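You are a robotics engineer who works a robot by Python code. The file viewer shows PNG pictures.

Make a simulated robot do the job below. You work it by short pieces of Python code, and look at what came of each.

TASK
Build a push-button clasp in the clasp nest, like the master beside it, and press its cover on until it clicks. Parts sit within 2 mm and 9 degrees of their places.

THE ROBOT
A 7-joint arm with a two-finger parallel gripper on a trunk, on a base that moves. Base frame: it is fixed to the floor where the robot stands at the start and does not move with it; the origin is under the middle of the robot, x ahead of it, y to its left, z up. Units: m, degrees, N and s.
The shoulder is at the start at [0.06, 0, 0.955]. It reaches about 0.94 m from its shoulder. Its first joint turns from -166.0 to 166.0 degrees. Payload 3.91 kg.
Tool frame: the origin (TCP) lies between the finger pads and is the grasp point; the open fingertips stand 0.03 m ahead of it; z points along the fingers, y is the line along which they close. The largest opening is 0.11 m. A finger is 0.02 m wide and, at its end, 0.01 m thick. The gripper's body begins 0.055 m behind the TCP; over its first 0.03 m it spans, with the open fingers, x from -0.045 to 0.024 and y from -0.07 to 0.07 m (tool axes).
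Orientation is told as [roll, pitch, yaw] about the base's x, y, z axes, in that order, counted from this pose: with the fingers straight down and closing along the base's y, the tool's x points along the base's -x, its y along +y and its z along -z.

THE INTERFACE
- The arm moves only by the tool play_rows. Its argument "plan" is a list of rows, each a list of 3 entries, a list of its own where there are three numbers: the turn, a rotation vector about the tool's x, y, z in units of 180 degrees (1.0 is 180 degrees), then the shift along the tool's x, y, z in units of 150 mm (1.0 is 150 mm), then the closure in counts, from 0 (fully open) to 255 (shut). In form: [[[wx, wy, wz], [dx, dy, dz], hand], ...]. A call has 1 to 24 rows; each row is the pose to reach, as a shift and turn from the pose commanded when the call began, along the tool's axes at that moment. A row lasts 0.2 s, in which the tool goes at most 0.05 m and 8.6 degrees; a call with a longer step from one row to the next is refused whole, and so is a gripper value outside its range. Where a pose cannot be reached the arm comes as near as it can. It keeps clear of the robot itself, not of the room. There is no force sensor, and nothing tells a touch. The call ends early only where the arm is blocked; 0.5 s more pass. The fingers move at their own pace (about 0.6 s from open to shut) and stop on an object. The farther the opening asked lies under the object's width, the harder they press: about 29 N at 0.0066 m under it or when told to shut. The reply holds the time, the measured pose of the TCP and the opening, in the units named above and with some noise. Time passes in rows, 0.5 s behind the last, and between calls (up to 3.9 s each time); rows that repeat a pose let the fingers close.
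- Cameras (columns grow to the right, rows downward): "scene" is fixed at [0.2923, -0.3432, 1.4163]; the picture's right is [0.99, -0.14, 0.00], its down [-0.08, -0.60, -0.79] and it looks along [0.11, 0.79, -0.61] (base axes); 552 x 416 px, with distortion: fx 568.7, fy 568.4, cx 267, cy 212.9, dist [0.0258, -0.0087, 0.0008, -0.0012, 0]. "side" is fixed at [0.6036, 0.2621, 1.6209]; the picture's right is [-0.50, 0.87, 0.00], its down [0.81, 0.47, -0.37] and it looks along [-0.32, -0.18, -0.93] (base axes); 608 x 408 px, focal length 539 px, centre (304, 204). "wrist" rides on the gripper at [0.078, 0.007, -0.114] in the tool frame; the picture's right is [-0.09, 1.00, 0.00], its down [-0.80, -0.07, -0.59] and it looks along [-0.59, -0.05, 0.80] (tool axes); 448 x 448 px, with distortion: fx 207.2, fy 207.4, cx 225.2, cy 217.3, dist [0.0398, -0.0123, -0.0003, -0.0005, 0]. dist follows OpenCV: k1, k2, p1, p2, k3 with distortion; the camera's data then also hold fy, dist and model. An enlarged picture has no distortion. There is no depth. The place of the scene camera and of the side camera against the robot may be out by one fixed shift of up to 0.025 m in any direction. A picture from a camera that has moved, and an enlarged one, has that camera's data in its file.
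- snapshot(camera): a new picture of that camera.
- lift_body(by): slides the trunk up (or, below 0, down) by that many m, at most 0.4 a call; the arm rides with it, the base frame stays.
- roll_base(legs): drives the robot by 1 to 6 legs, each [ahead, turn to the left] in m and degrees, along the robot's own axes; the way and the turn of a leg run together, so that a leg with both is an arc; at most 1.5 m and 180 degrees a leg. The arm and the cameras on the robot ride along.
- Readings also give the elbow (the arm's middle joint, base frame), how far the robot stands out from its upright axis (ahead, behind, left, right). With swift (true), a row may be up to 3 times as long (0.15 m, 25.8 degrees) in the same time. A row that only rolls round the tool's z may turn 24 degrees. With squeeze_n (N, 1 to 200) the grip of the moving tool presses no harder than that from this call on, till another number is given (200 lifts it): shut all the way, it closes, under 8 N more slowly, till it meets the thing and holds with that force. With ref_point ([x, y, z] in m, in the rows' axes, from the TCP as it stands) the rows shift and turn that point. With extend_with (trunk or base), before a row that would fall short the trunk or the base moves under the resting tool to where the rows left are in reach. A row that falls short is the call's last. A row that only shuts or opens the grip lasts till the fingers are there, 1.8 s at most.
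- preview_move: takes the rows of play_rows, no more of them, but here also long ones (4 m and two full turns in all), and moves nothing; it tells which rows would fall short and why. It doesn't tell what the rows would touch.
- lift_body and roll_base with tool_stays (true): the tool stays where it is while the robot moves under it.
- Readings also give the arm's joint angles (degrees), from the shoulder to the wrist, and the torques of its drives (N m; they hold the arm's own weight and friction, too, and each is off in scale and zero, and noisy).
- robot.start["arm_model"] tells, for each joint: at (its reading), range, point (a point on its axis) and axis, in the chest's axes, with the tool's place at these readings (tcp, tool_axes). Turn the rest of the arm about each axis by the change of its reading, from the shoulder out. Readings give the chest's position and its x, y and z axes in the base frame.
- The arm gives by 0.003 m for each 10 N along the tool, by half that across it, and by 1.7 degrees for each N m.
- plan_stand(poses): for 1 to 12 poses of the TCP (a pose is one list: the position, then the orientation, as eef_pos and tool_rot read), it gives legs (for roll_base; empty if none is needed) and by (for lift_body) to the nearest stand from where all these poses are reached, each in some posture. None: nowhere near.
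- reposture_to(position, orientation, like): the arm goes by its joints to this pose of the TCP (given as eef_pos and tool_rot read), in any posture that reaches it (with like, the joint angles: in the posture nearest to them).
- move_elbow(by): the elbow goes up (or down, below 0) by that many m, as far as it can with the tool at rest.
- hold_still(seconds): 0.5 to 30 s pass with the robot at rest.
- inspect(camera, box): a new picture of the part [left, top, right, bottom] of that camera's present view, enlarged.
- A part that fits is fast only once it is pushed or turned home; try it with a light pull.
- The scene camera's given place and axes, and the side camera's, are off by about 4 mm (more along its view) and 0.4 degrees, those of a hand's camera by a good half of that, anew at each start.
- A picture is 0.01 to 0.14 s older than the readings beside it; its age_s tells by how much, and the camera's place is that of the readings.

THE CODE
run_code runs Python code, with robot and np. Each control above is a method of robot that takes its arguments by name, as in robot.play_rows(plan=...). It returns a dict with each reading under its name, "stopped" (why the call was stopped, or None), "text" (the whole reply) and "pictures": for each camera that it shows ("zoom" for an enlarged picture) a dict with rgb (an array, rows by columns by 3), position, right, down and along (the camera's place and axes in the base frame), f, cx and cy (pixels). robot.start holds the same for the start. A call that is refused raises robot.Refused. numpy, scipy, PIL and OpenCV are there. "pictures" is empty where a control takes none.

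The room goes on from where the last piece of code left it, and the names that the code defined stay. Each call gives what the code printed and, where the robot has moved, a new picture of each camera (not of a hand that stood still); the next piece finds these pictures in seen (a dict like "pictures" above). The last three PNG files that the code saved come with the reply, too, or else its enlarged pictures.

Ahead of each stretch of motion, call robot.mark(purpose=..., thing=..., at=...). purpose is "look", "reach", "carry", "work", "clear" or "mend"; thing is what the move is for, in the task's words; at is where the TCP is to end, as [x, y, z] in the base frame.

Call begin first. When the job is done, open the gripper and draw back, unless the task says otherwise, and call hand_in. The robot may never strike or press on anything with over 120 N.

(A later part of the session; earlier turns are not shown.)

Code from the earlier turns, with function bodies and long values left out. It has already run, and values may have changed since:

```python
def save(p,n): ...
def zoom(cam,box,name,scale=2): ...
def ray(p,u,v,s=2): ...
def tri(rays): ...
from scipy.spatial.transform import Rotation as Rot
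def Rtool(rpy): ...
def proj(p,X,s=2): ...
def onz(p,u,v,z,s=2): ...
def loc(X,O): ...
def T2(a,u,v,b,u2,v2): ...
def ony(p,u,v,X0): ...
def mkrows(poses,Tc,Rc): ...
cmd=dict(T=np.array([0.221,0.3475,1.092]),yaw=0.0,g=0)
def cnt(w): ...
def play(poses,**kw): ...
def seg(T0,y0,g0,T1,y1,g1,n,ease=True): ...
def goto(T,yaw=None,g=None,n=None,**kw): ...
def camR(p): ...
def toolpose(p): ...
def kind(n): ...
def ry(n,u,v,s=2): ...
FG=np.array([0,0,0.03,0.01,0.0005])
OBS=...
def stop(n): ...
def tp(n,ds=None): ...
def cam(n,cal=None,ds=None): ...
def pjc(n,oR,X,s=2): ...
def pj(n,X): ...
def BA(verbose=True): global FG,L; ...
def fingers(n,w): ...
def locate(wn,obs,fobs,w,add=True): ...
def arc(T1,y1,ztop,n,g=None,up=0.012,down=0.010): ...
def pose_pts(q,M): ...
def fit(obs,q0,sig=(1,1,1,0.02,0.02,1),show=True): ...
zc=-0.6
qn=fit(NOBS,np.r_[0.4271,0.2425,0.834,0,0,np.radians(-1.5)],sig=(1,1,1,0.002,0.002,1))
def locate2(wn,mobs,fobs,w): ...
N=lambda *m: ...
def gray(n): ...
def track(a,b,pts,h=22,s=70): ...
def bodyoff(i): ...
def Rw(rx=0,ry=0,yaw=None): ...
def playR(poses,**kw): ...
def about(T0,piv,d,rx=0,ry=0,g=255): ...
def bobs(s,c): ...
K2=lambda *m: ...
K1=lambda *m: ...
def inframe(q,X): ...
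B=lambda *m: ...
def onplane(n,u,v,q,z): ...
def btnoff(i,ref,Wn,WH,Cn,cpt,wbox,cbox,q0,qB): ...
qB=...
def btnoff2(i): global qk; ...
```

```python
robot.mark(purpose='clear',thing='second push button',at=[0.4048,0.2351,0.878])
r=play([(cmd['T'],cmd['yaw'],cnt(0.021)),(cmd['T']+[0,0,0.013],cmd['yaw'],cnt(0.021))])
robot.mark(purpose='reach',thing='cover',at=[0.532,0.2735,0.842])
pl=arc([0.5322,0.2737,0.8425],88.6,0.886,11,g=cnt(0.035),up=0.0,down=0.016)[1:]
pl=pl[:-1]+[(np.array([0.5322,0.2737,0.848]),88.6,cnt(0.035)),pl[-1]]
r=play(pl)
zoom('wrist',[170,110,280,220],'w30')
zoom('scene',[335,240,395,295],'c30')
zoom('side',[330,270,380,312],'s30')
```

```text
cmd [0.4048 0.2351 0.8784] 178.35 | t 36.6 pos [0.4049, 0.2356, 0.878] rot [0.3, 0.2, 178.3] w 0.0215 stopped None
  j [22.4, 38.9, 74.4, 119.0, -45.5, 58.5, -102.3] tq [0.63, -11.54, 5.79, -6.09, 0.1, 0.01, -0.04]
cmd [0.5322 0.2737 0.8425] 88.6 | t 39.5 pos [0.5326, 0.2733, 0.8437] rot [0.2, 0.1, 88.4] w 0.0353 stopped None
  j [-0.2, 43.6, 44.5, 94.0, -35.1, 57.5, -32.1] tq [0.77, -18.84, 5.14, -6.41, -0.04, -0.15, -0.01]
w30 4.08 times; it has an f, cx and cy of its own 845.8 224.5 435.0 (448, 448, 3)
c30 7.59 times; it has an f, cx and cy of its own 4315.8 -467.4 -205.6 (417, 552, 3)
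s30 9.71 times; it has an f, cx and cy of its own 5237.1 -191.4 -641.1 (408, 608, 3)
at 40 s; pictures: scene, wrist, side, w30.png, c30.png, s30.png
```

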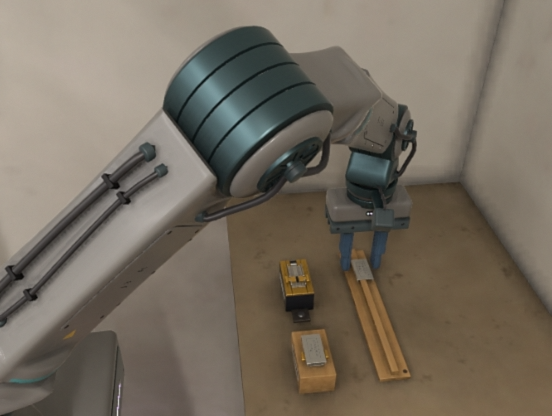

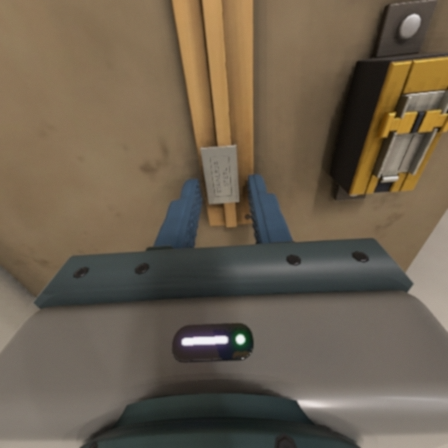

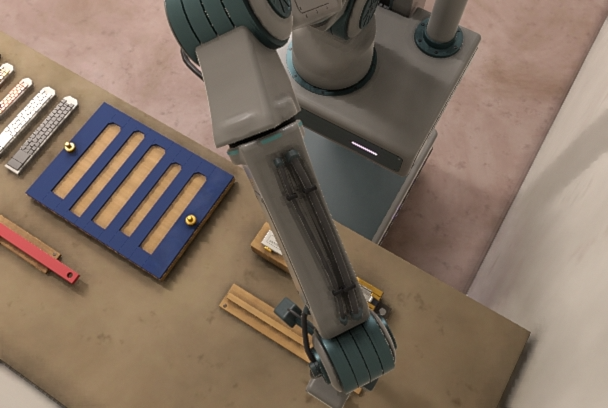

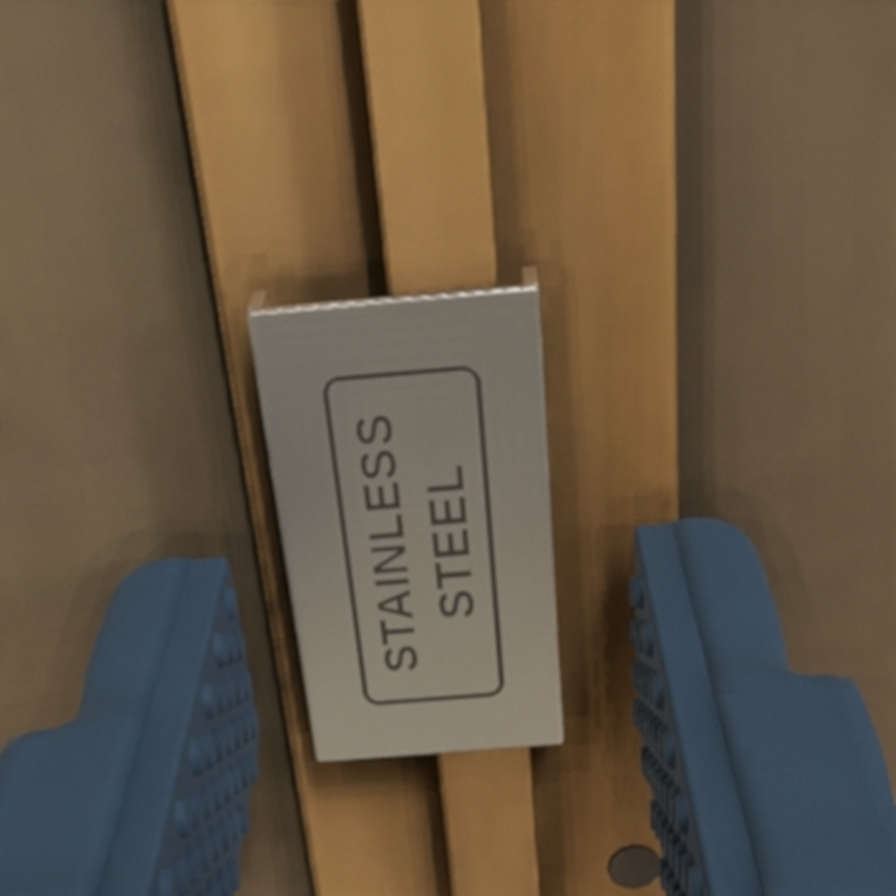

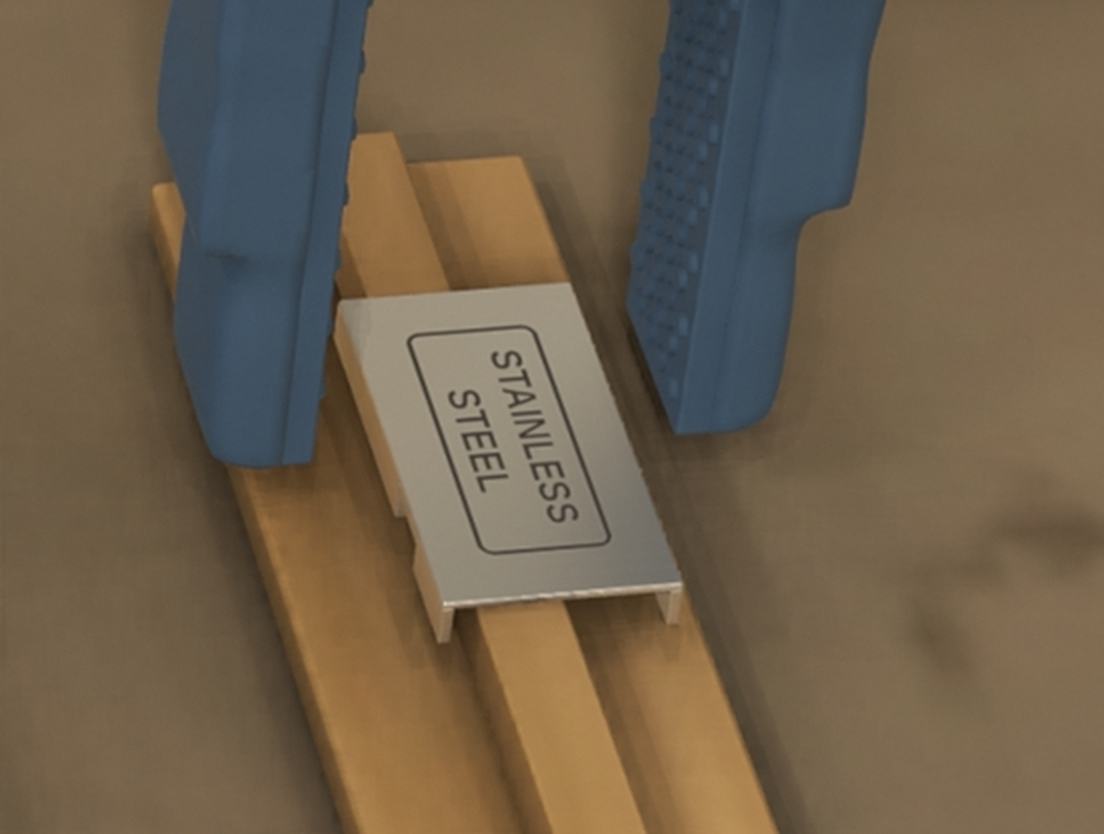

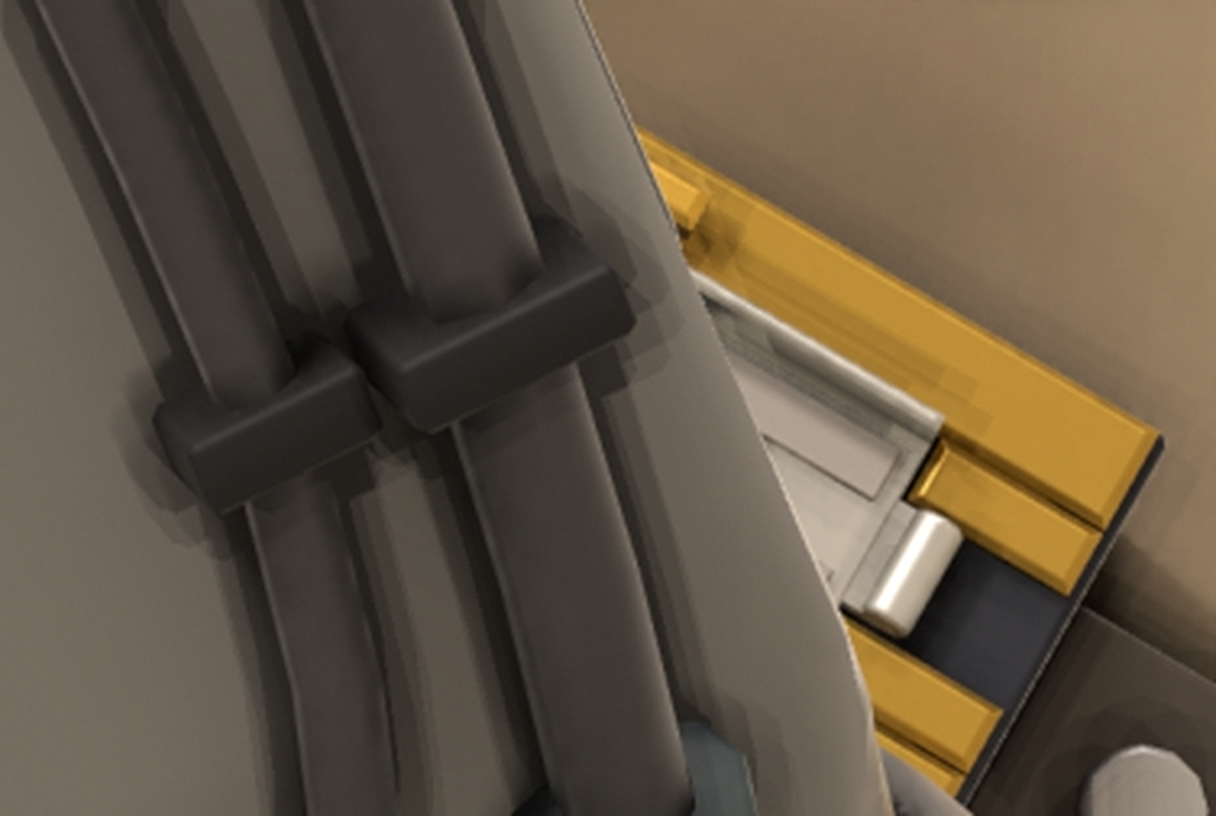

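```python
CM={'c--':(-11.9,-21.85,0),'c+-':(11.9,-21.85,0),'c++':(11.9,21.85,0),'c-+':(-11.9,21.85,0)}
qc=fit([(o[1],CM[o[0]],o[2],o[3]) for o in OBS if o[0] in CM],np.r_[0.5317,0.2631,0.8156,0,0,np.radians(-1.4)],sig=(1,1,1,0.002,0.002,1))
C=lambda *m: pose_pts(qc,[m])[0]
zoom('wrist',[320,0,448,205],'w30_n')
T,R=locate2('w30',[('w30',C(*CM['c+-']),250,314),('w30',C(*CM['c--']),538,287),('w30',C(*CM['c-+']),563,742),('w30',C(*CM['c++']),316,761),('w30',L['scr'],634,866)],[('c30',1,1,310,462),('c30',1,-1,676,434)],0.0353)
print('tip in cover',inframe(qc,T+R@np.array([FG[0],FG[1],0.0305])))
def onx(n,u,v,q,x,ax=0):
    o,d=ry(n,u,v);o=inframe(q,o);d=Rot.from_euler('xyz',q[3:]).as_matrix().T@d;return (o+d*(x-o[ax])/d[ax]).round(2)
print('cover notch',[onx('w15_c',u,v,qc,-11.9) for u,v in[(270,302),(398,292),(482,284),(803,257),(303,320),(847,274)]])
print('cover front',[onx('c30',u,v,qc,-21.85,1) for u,v in[(439,642),(449,641),(454,609),(665,622),(678,621),(669,594)]])
zoom('scene',[275,255,320,297],'c30_n')
```

```text
fit [0.53171, 0.2631, 0.81568] [-0.01  0.01 -1.42] res px [[0.0, -1.0], [-0.0, 0.0], [-2.0, 2.0], [0.0, -2.0], [-1.0, -0.0], [-1.0, 0.0], [1.0, -0.0], [-1.0, -1.0], [4.0, 1.0], [1.0, 1.0], [-1.0, -1.0], [-1.0, -1.0], [0.0, 2.0], [-0.0, 1.0], [-0.0, -1.0], [1.0, -2.0], [-1.0, -2.0], [1.0, 0.0]]
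w30_n 2.25 times; it has an f, cx and cy of its own 466.4 -62.3 474.7 (448, 448, 3)
d [ 0.     -0.0003  0.0006  0.0004  0.0003  0.0005] res px [[-3.0, -1.0], [-0.0, 0.0], [-0.0, 1.0], [2.0, 0.0], [1.0, 1.0], [0.0, 0.0], [0.0, -1.0]]
tool [0.5311 0.2736 0.8436] tip [0.531  0.2734 0.8139] rpy [ 0.17  0.19 88.48] err vs cmd [-0.0011 -0.0001  0.0011]
tip in cover [-0.9842 10.3096 -2.5463]
cover notch [array([-11.9 , -22.43,  -4.67]), array([-11.9 , -11.88,  -4.43]), array([-11.9 ,  -4.8 ,  -4.61]), array([-11.9 ,  21.45,  -4.46]), array([-11.9 , -22.3 ,   0.14]), array([-11.9 ,  21.32,   0.25])]
cover front [array([-11.75, -21.85,  -5.21]), array([-10.76, -21.85,  -5.19]), array([-10.69, -21.85,  -0.87]), array([ 10.76, -21.85,  -5.06]), array([ 12.06, -21.85,  -5.07]), array([ 10.72, -21.85,  -1.27])]
c30_n 9.96 times; it has an f, cx and cy of its own 5663.4 -27.9 -419.8 (417, 552, 3)
at 40 s; pictures: w30_n.png, c30_n.png
```

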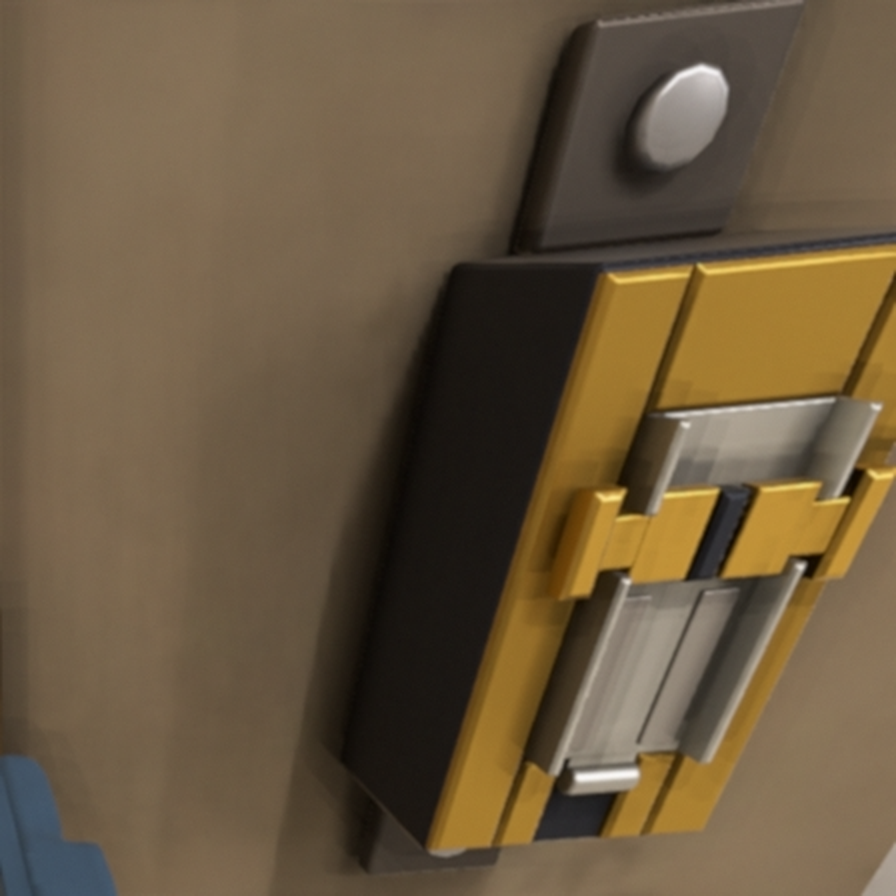

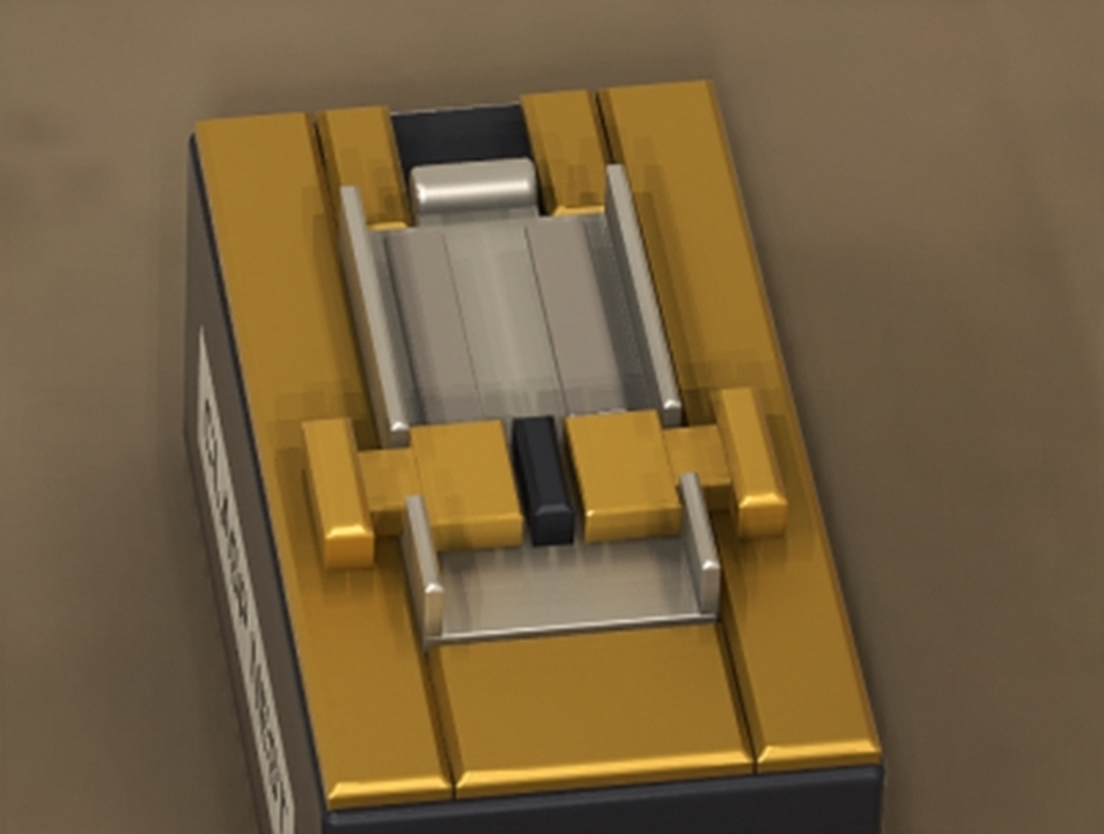

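```python
Tn=cmd['T']+[0.0007,0.0,-0.0013]
r=play([(Tn,88.6,cmd['g']),(Tn,88.6,255)],squeeze_n=16)
zoom('wrist',[170,110,280,220],'w31')
zoom('scene',[335,240,395,295],'c31')
```

```text
cmd [0.5329 0.2737 0.8412] 88.6 | t 40.4 pos [0.5319, 0.2741, 0.8412] rot [0.2, 0.1, 88.5] w 0.0236 stopped None
  j [-0.3, 43.9, 44.4, 93.8, -35.2, 57.4, -32.2] tq [0.82, -17.76, 4.98, -6.84, 0.06, 0.03, 0.02]
w31 4.08 times; it has an f, cx and cy of its own 845.8 224.5 435.0 (448, 448, 3)
c31 7.59 times; it has an f, cx and cy of its own 4315.8 -467.4 -205.6 (417, 552, 3)
at 40 s; pictures: scene, wrist, side, w31.png, c31.png
```

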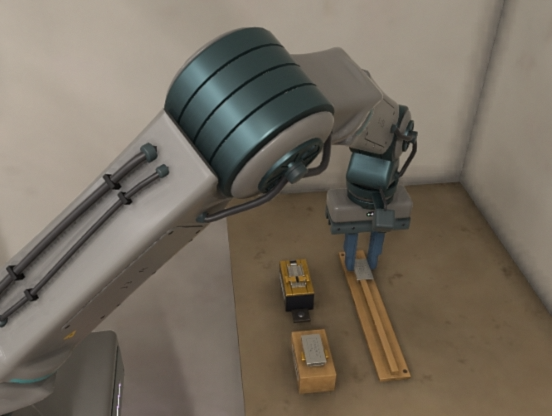

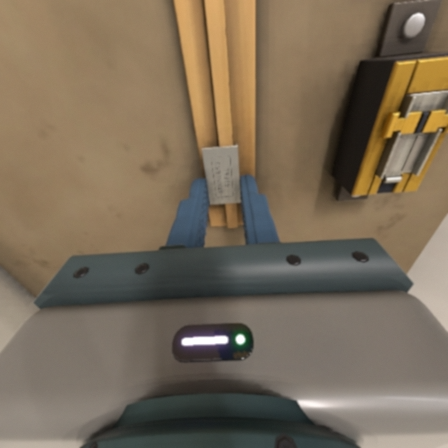

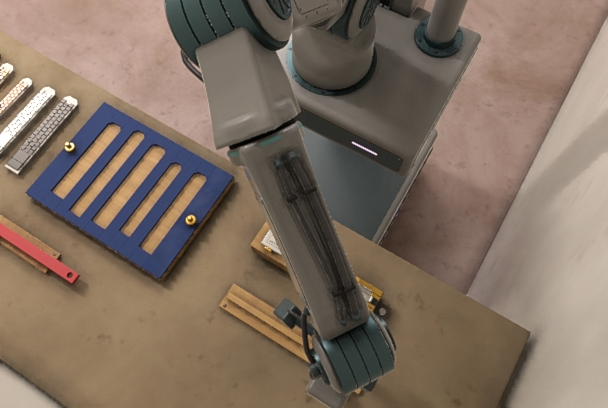

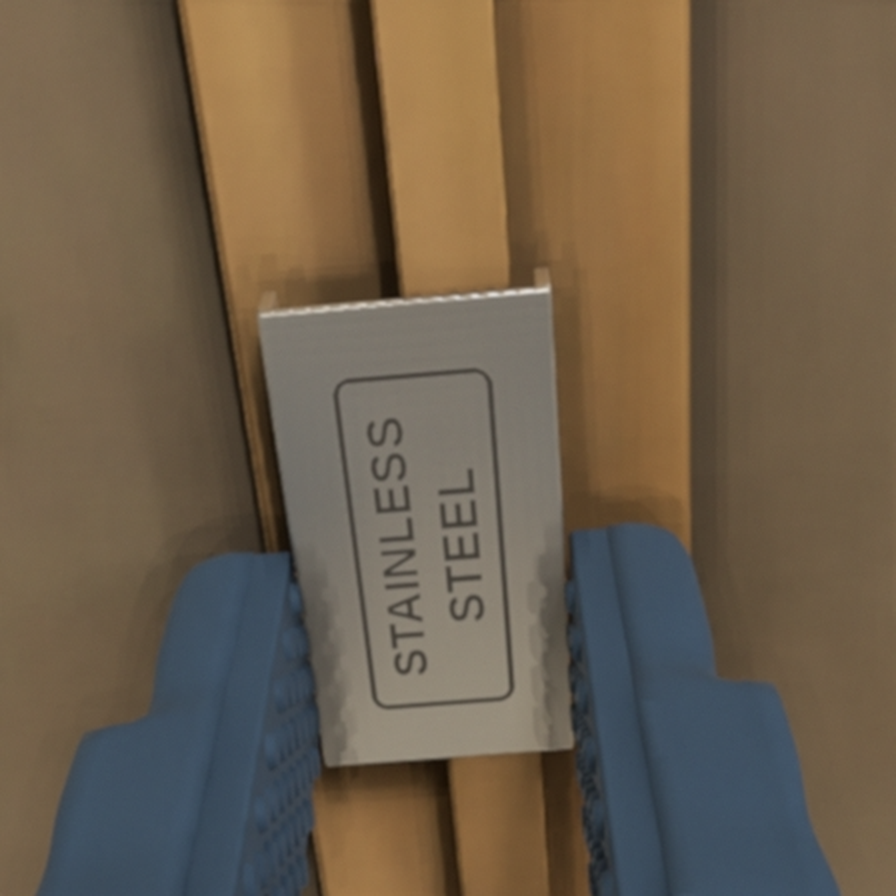

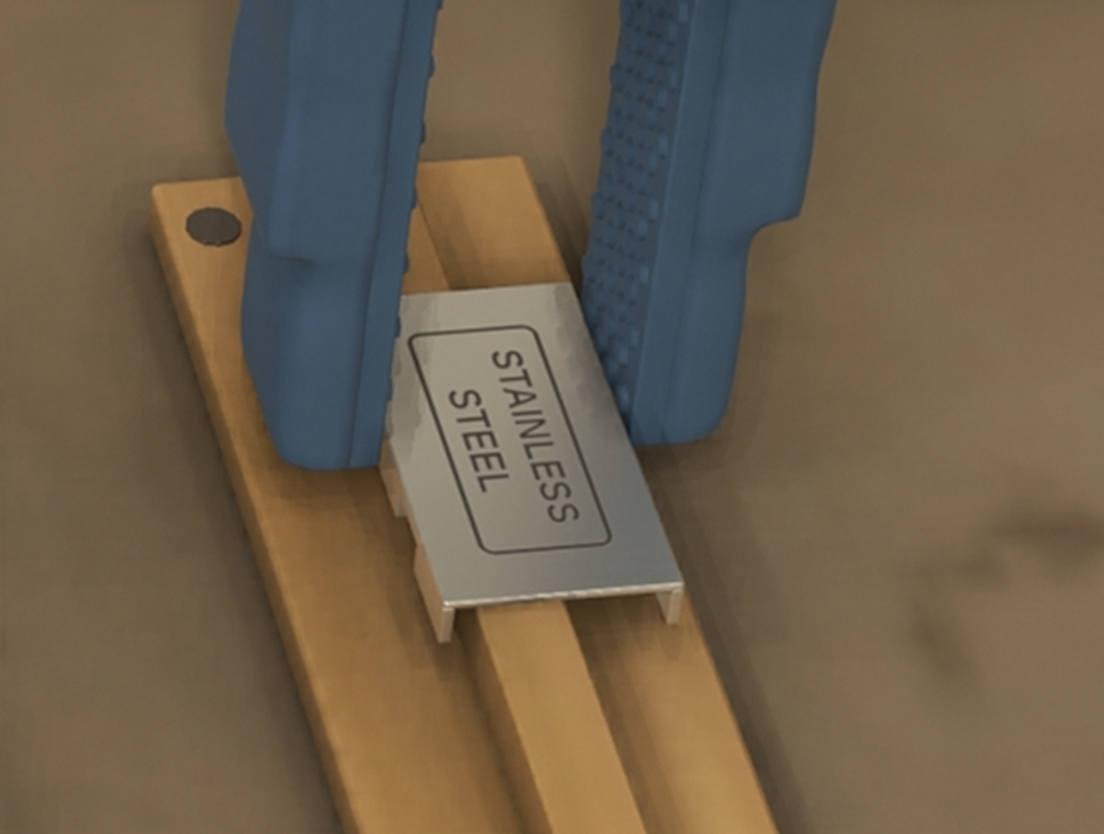

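```python
robot.mark(purpose='carry',thing='cover',at=[0.427,0.2527,0.868])
r=play(arc([0.4275,0.2528,0.8742],88.45,0.892,5,up=0.018,down=0.009))
zoom('wrist',[170,110,280,220],'w32')
zoom('scene',[275,255,320,297],'c32')
```

```text
cmd [0.4275 0.2528 0.8742] 88.45 | t 42.3 pos [0.4277, 0.2522, 0.8741] rot [0.2, 0.1, 88.4] w 0.0238 stopped None
  j [6.0, 29.2, 50.9, 113.7, -29.2, 51.0, -28.0] tq [0.38, -13.42, 4.04, -6.88, -0.02, -0.1, 0.06]
w32 4.08 times; it has an f, cx and cy of its own 845.8 224.5 435.0 (448, 448, 3)
c32 9.96 times; it has an f, cx and cy of its own 5663.4 -27.9 -419.8 (417, 552, 3)
at 42 s; pictures: scene, wrist, side, w32.png, c32.png
```

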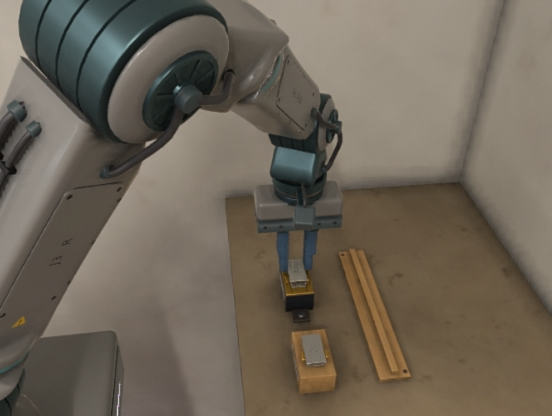

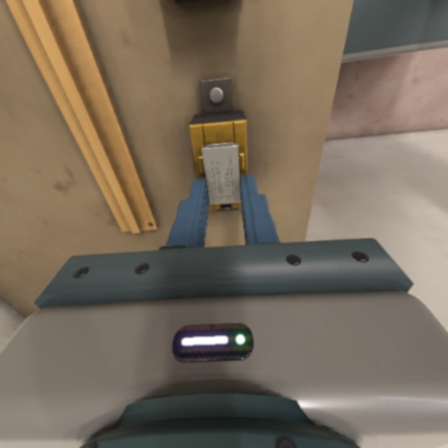

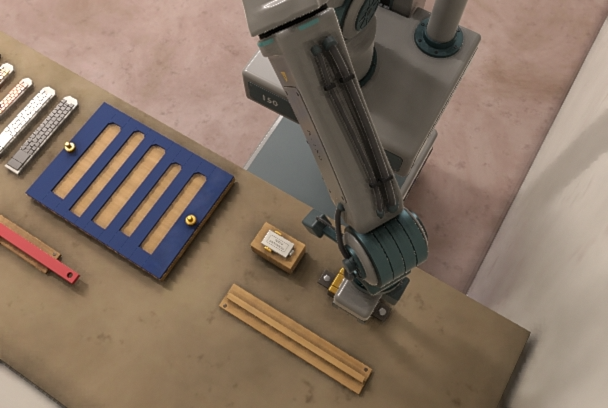

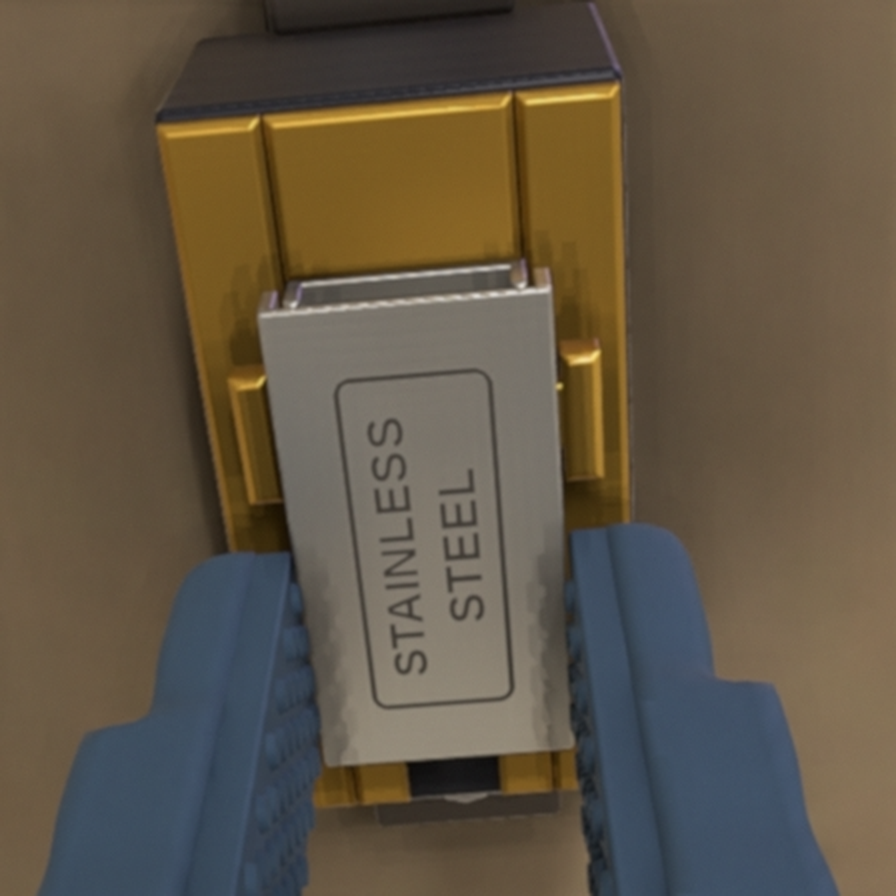

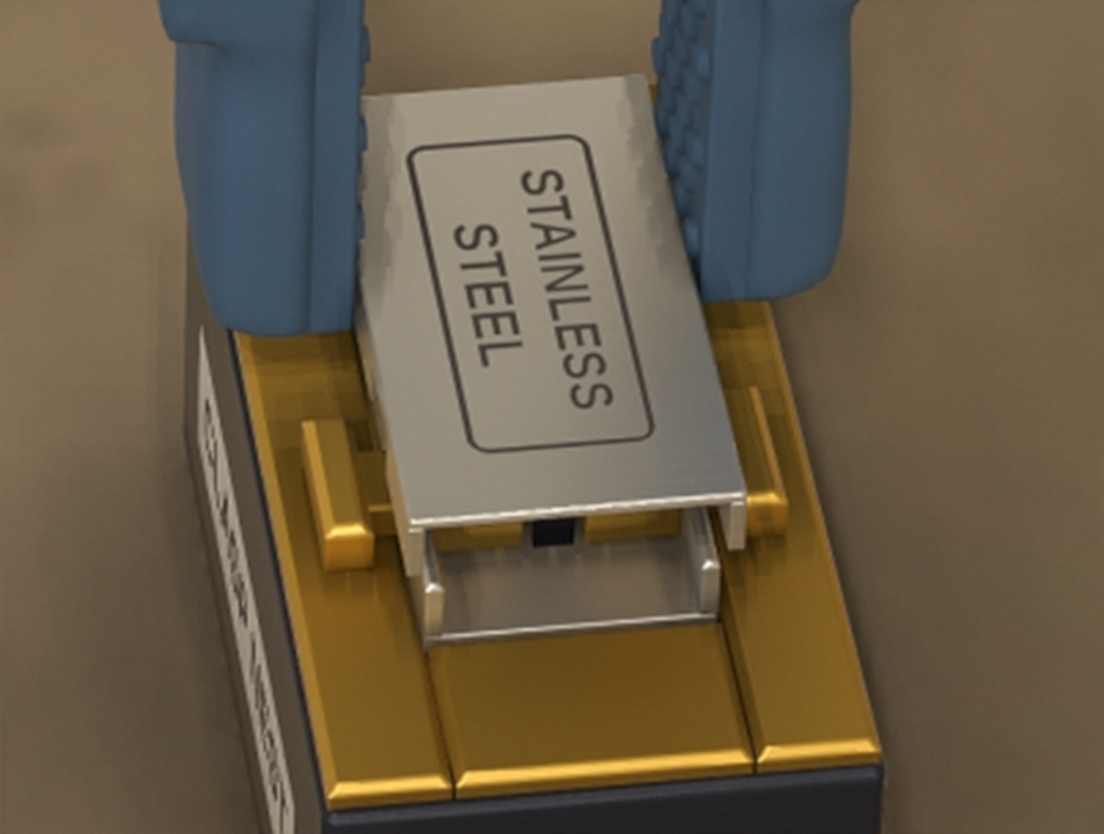

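```python
W32n=[(N(10.6,-34.9,zc),261,117),(N(-10.6,-34.9,zc),513,93),(N(19.4,-34.9,zc),158,127),(N(-19.4,-34.9,zc),620,83),(N(5.1,34.9,zc),411,800),(N(-5.1,34.9,zc),501,794),(N(10.6,34.9,zc),360,803),(N(-10.6,34.9,zc),552,791),(N(19.4,34.9,zc),288,807)][:8]
T,R=locate2('w32',[('w32',)+o for o in W32n],[('c32',1,1,352,329),('c32',1,-1,703,301)],0.0238)
qB2=fit([('c30_n',(-9.85,-20.8,0),433,589),('c30_n',(9.85,-20.8,0),711,565),('c30_n',(9.85,20.8,0),615,166),('c30_n',(-9.85,20.8,0),350,187),('w32',(9.85,-20.8,0),290,303),('w32',(-9.85,-20.8,0),520,283),('s30',(9.85,20.8,0),811,648),('s30',(-9.85,20.8,0),939,421)][:6]+[('s29',(9.85,20.8,0),811,648),('s29',(-9.85,20.8,0),940,421)],qB,sig=(1,1,0.0001,0.001,0.001,1))
WC=[(CM['c+-'],260,316),(CM['c--'],551,289),(CM['c-+'],573,747),(CM['c++'],325,766),((11.9,-21.85,-5.2),264,295),((-11.9,-21.85,-5.2),548,268)]
C32=[(CM['c--'],411,525),(CM['c+-'],746,494),(CM['c++'],644,73),((-11.9,-21.85,-5.2),409,576),((11.9,-21.85,-5.2),744,547)]
qc2=fit([('w32',)+o for o in WC]+[('c32',)+o for o in C32],np.r_[0.427,0.2425,0.847,0,0,np.radians(-1.5)],sig=(1,1,1,0.02,0.02,1))
print('cover in body',inframe(qB2,qc2[:3]),np.degrees(qc2-qB2)[3:]);print('tip in cover',inframe(qc2,T+R@np.array([FG[0],FG[1],0.0305])))
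print('body in nest',inframe(qn,qB2[:3]))
```

```text
d [-0.0001  0.0006 -0.0001 -0.0006  0.0001  0.001 ] res px [[1.0, 0.0], [-0.0, 1.0], [0.0, -0.0], [-2.0, 1.0], [-1.0, -1.0], [3.0, -2.0], [-1.0, 0.0], [3.0, -2.0], [-3.0, 1.0], [1.0, 1.0]]
tool [0.4269 0.2519 0.8749] tip [0.4268 0.2518 0.8453] rpy [ 0.17  0.19 88.5 ] err vs cmd [-0.0006 -0.0009  0.0007]
fit [0.42678, 0.24232, 0.83948] [-0.05  0.   -1.52] res px [[1.0, 0.0], [0.0, 1.0], [2.0, 1.0], [0.0, 1.0], [2.0, 0.0], [0.0, 0.0], [1.0, -2.0], [1.0, 0.0]]
fit [0.42648, 0.24132, 0.84828] [ 0.04 -0.55 -1.5 ] res px [[-2.0, -1.0], [0.0, -0.0], [1.0, 0.0], [2.0, 1.0], [-1.0, -0.0], [-1.0, 1.0], [-2.0, -1.0], [1.0, -0.0], [1.0, 1.0], [-1.0, 1.0], [0.0, 0.0]]
cover in body [-0.2723 -1.0122  8.7993] [ 0.0858 -0.5514  0.0195]
tip in cover [-0.0127 10.4464 -3.8362]
body in nest [-0.2271 -0.2929  5.3991]
at 42 s; pictures: none, as the robot has not moved
```

```python
def covoff(i,held=True):
    global qc2
    w,c='w%d'%i,'c%d'%i
    zoom('wrist',[170,110,280,220],w);zoom('scene',[275,255,320,297],c)
    pw=track('w32',w,[o[1:] for o in W32n],h=14,s=45)
    pc=np.array(track('c32',c,[(550,210),(570,380)],h=45,s=120))-[(550,210),(570,380)];d=pc.mean(0)
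    df=np.array(track('c32',c,[(215,45)],h=35,s=120)[0])-(215,45);print('shift',pc.round(1).tolist(),df)
    dw=np.array(track('w32',w,[(400,450),(430,640)],h=40,s=60))-[(400,450),(430,640)];print('cover in hand shift',dw.round(1).tolist())
    T,R=locate2(w,[(w,o[0],*p) for o,p in zip(W32n,pw)],[(c,1,1,352+df[0],329+df[1]),(c,1,-1,703+df[0],301+df[1])],0.0238)
    qc2=fit([(w,m,u+dw[:,0].mean(),v+dw[:,1].mean()) for m,u,v in WC]+[(c,m,u+d[0],v+d[1]) for m,u,v in C32],qc2,sig=(1,1,1,0.02,0.02,1))
    print('cover in body',inframe(qB2,qc2[:3]),np.degrees(qc2-qB2)[3:]);print('tip in cover',inframe(qc2,T+R@np.array([FG[0],FG[1],0.0305])))
r=play([(cmd['T']+[0.0002,0.0005,-0.0028],88.45,255)])
covoff(33)
```

```text
cmd [0.4277 0.2533 0.8714] 88.45 | t 42.7 pos [0.4275, 0.2547, 0.8712] rot [0.2, 0.1, 88.5] w 0.0238 stopped None
  j [5.6, 29.5, 50.6, 113.6, -29.4, 50.8, -27.7] tq [0.74, -13.22, 3.93, -6.62, -0.01, -0.15, 0.05]
w33 4.08 times; it has an f, cx and cy of its own 845.8 224.5 435.0 (448, 448, 3)
c33 9.96 times; it has an f, cx and cy of its own 5663.4 -27.9 -419.8 (417, 552, 3)
shift [[0.3, 8.6], [0.4, 8.2]] [0.8507 9.2753]
cover in hand shift [[0.0, 0.0], [0.0, -0.0]]
d [-0.0009 -0.0004  0.0002 -0.0004  0.0002  0.0004] res px [[1.0, -0.0], [1.0, 0.0], [0.0, -0.0], [-2.0, 1.0], [-1.0, -0.0], [3.0, -1.0], [-1.0, 1.0], [3.0, -2.0], [-3.0, 1.0], [0.0, 1.0]]
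tool [0.4273 0.2534 0.8726] tip [0.4272 0.2533 0.8429] rpy [ 0.15  0.21 88.53] err vs cmd [-0.0004  0.0001  0.0012]
fit [0.42688, 0.24281, 0.84597] [ 0.09 -0.69 -1.51] res px [[-1.0, -1.0], [1.0, -0.0], [1.0, 1.0], [2.0, 1.0], [-1.0, -0.0], [-0.0, 1.0], [-1.0, -1.0], [0.0, -0.0], [1.0, 1.0], [-0.0, 1.0], [0.0, -0.0]]
cover in body [0.081  0.4895 6.49  ] [ 0.1431 -0.693   0.0042]
tip in cover [-0.0261 10.4551 -3.9027]
at 43 s; pictures: scene, wrist, side, w33.png, c33.png
```

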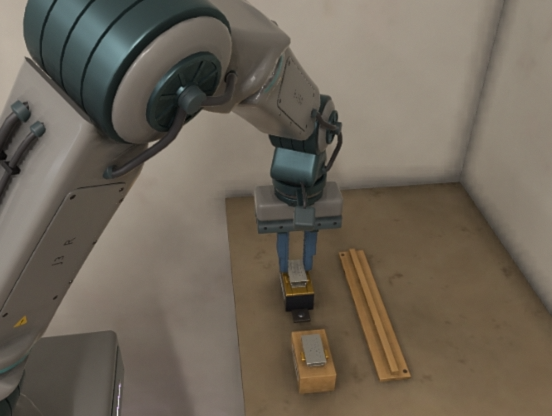

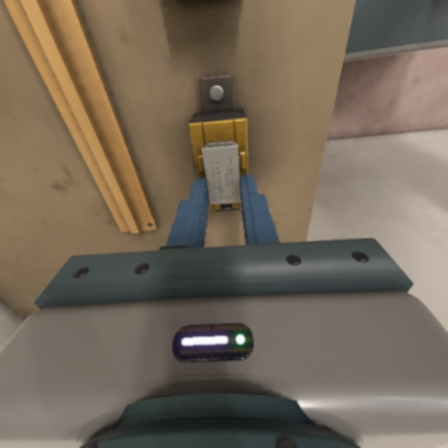

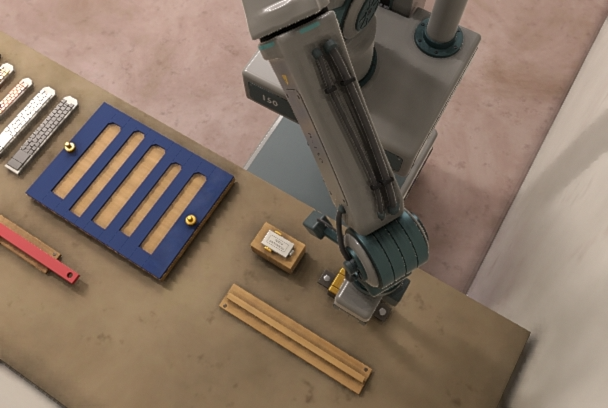

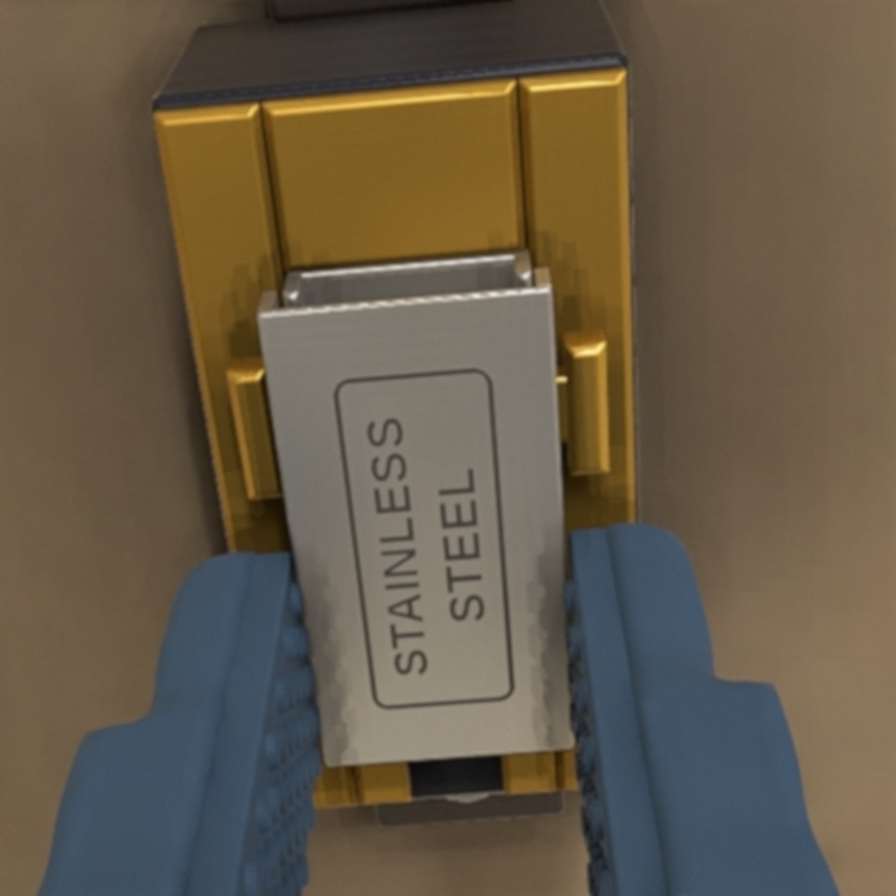

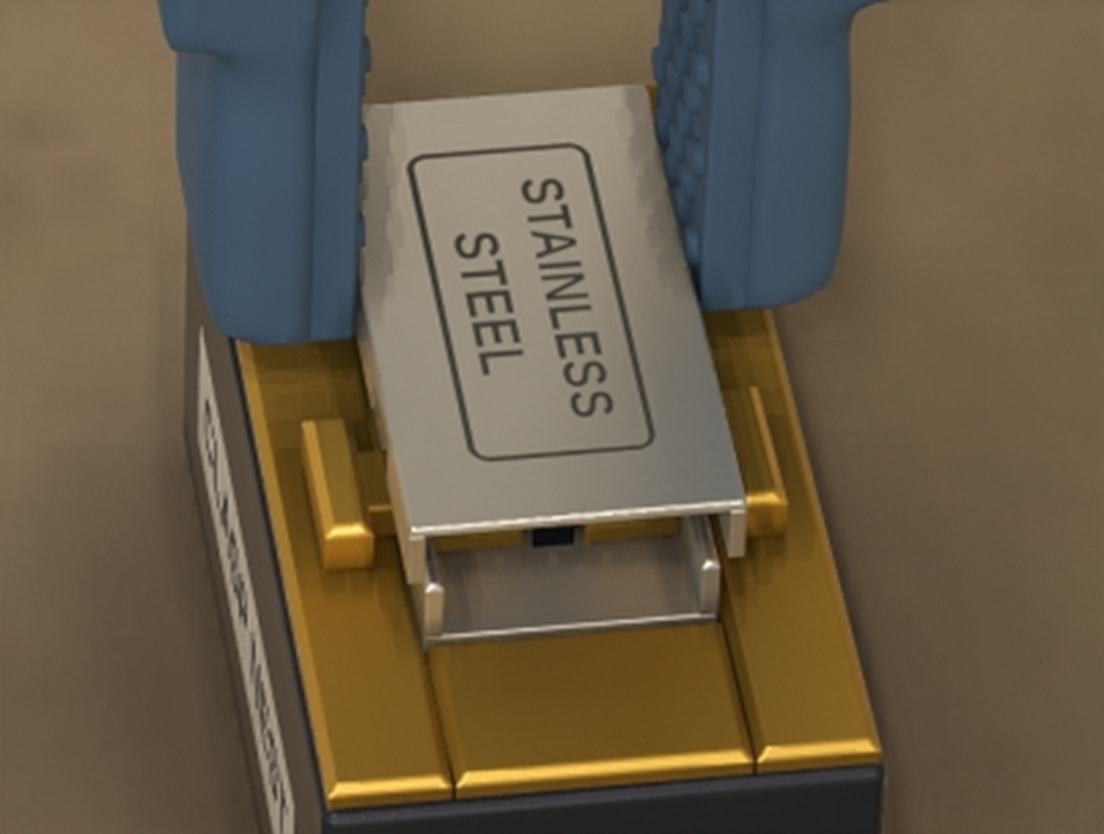

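```python
r=play([(cmd['T']+[-0.0001,-0.0005,-0.0006],88.45,255),(cmd['T']+[-0.0001,-0.0005,-0.0023],88.45,255)])
covoff(34)
```

```text
cmd [0.4276 0.2528 0.8691] 88.45 | t 43.4 pos [0.4269, 0.2533, 0.8676] rot [0.2, 0.1, 88.5] w 0.0238 stopped None
  j [5.4, 29.7, 50.3, 113.9, -29.8, 50.3, -27.5] tq [1.28, -13.17, 3.91, -6.41, 0.02, -0.11, -0.02]
w34 4.08 times; it has an f, cx and cy of its own 845.8 224.5 435.0 (448, 448, 3)
c34 9.96 times; it has an f, cx and cy of its own 5663.4 -27.9 -419.8 (417, 552, 3)
shift [[-2.4, 47.3], [-2.4, 47.2]] [ 0.0281 49.7533]
cover in hand shift [[0.0, -0.0], [0.0, 0.0]]
d [-0.0006 -0.      0.0004  0.0005  0.0004 -0.0007] res px [[1.0, -0.0], [1.0, 0.0], [1.0, -1.0], [-1.0, 1.0], [-1.0, 1.0], [3.0, -0.0], [-1.0, 1.0], [3.0, -0.0], [-4.0, 0.0], [-1.0, -0.0]]
tool [0.4271 0.253  0.8691] tip [0.427  0.2529 0.8394] rpy [ 0.08  0.17 88.59] err vs cmd [-0.0005  0.0002 -0.    ]
fit [0.42672, 0.24235, 0.8426] [-0.   -0.74 -1.5 ] res px [[-1.0, -1.0], [1.0, 0.0], [1.0, 1.0], [2.0, 1.0], [-0.0, -0.0], [0.0, 1.0], [-1.0, -0.0], [0.0, -0.0], [1.0, 1.0], [1.0, 1.0], [0.0, -0.0]]
cover in body [-0.0576  0.0237  3.1182] [ 0.0463 -0.7421  0.0164]
tip in cover [-0.0099 10.5099 -4.0135]
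at 43 s; pictures: scene, wrist, side, w34.png, c34.png
```

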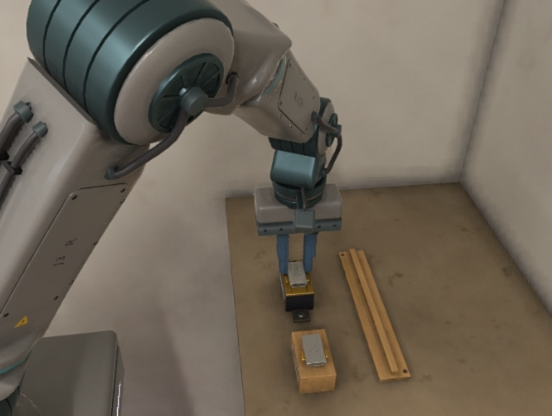

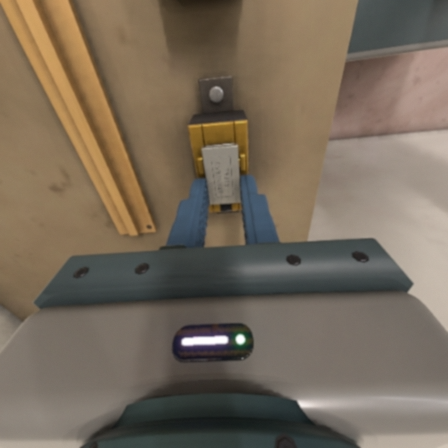

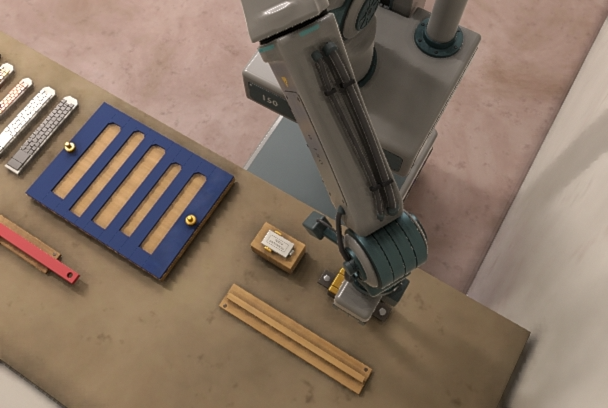

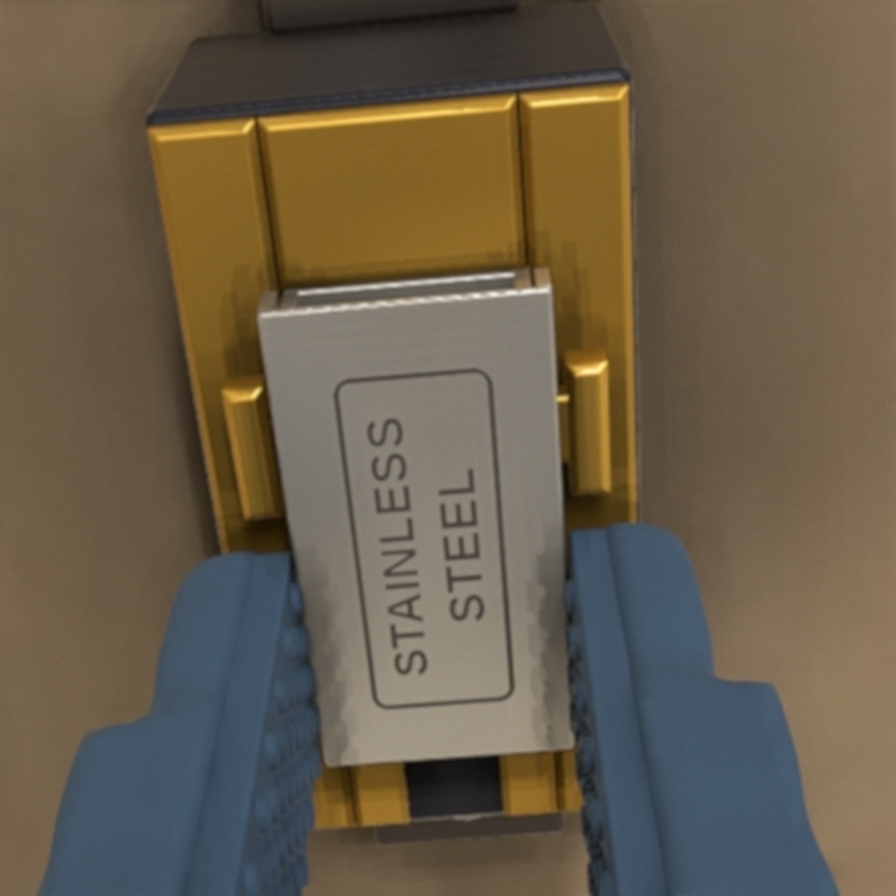

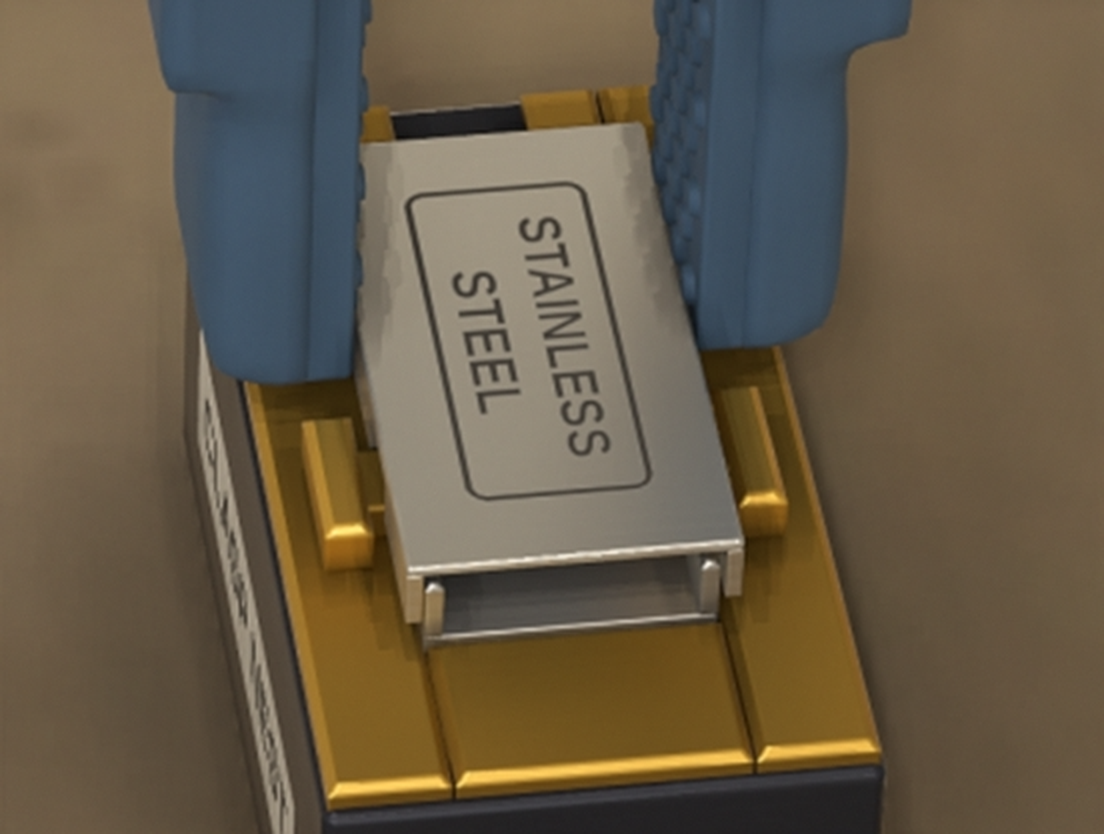

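```python
r=play([(cmd['T']+[0,-0.0001,-0.0013],88.45,255),(cmd['T']+[0,-0.0001,-0.0027],88.45,255)])
covoff(35)
zoom('scene',[285,278,315,298],'c35_a')
```

```text
cmd [0.4276 0.2527 0.8664] 88.45 | t 44.1 pos [0.4274, 0.2533, 0.8662] rot [0.1, 0.1, 88.5] w 0.0238 stopped None
  j [5.2, 30.0, 50.1, 114.0, -30.0, 50.1, -27.3] tq [0.59, -12.96, 3.73, -5.86, 0.1, 0.16, -0.03]
w35 4.08 times; it has an f, cx and cy of its own 845.8 224.5 435.0 (448, 448, 3)
c35 9.96 times; it has an f, cx and cy of its own 5663.4 -27.9 -419.8 (417, 552, 3)
shift [[-2.4, 69.3], [-2.5, 69.3]] [ 0.094  72.8741]
cover in hand shift [[0.0, 0.0], [0.0, -0.0]]
d [-0.0004  0.0015 -0.001   0.0007  0.0002 -0.0002] res px [[1.0, 0.0], [1.0, 1.0], [1.0, -0.0], [-1.0, 1.0], [-1.0, 1.0], [3.0, -0.0], [-1.0, 2.0], [3.0, -0.0], [-3.0, -1.0], [-1.0, -1.0]]
tool [0.4272 0.253  0.8669] tip [0.4271 0.2528 0.8372] rpy [ 0.07  0.22 88.56] err vs cmd [-0.0004  0.0003  0.0005]
fit [0.42679, 0.24227, 0.84047] [-0.06 -0.77 -1.53] res px [[-1.0, -1.0], [1.0, 0.0], [1.0, 1.0], [2.0, 1.0], [-1.0, -0.0], [0.0, 1.0], [-0.0, -0.0], [0.0, -0.0], [1.0, 1.0], [1.0, 1.0], [-0.0, -0.0]]
cover in body [ 0.0064 -0.0437  0.9938] [-0.0146 -0.7753 -0.0094]
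tip in cover [-0.0086 10.5282 -4.0617]
c35_a 15.50 times; it has an f, cx and cy of its own 8817.5 -235.7 -955.8 (417, 552, 3)
at 44 s; pictures: scene, wrist, side, w35.png, c35.png, c35_a.png
```

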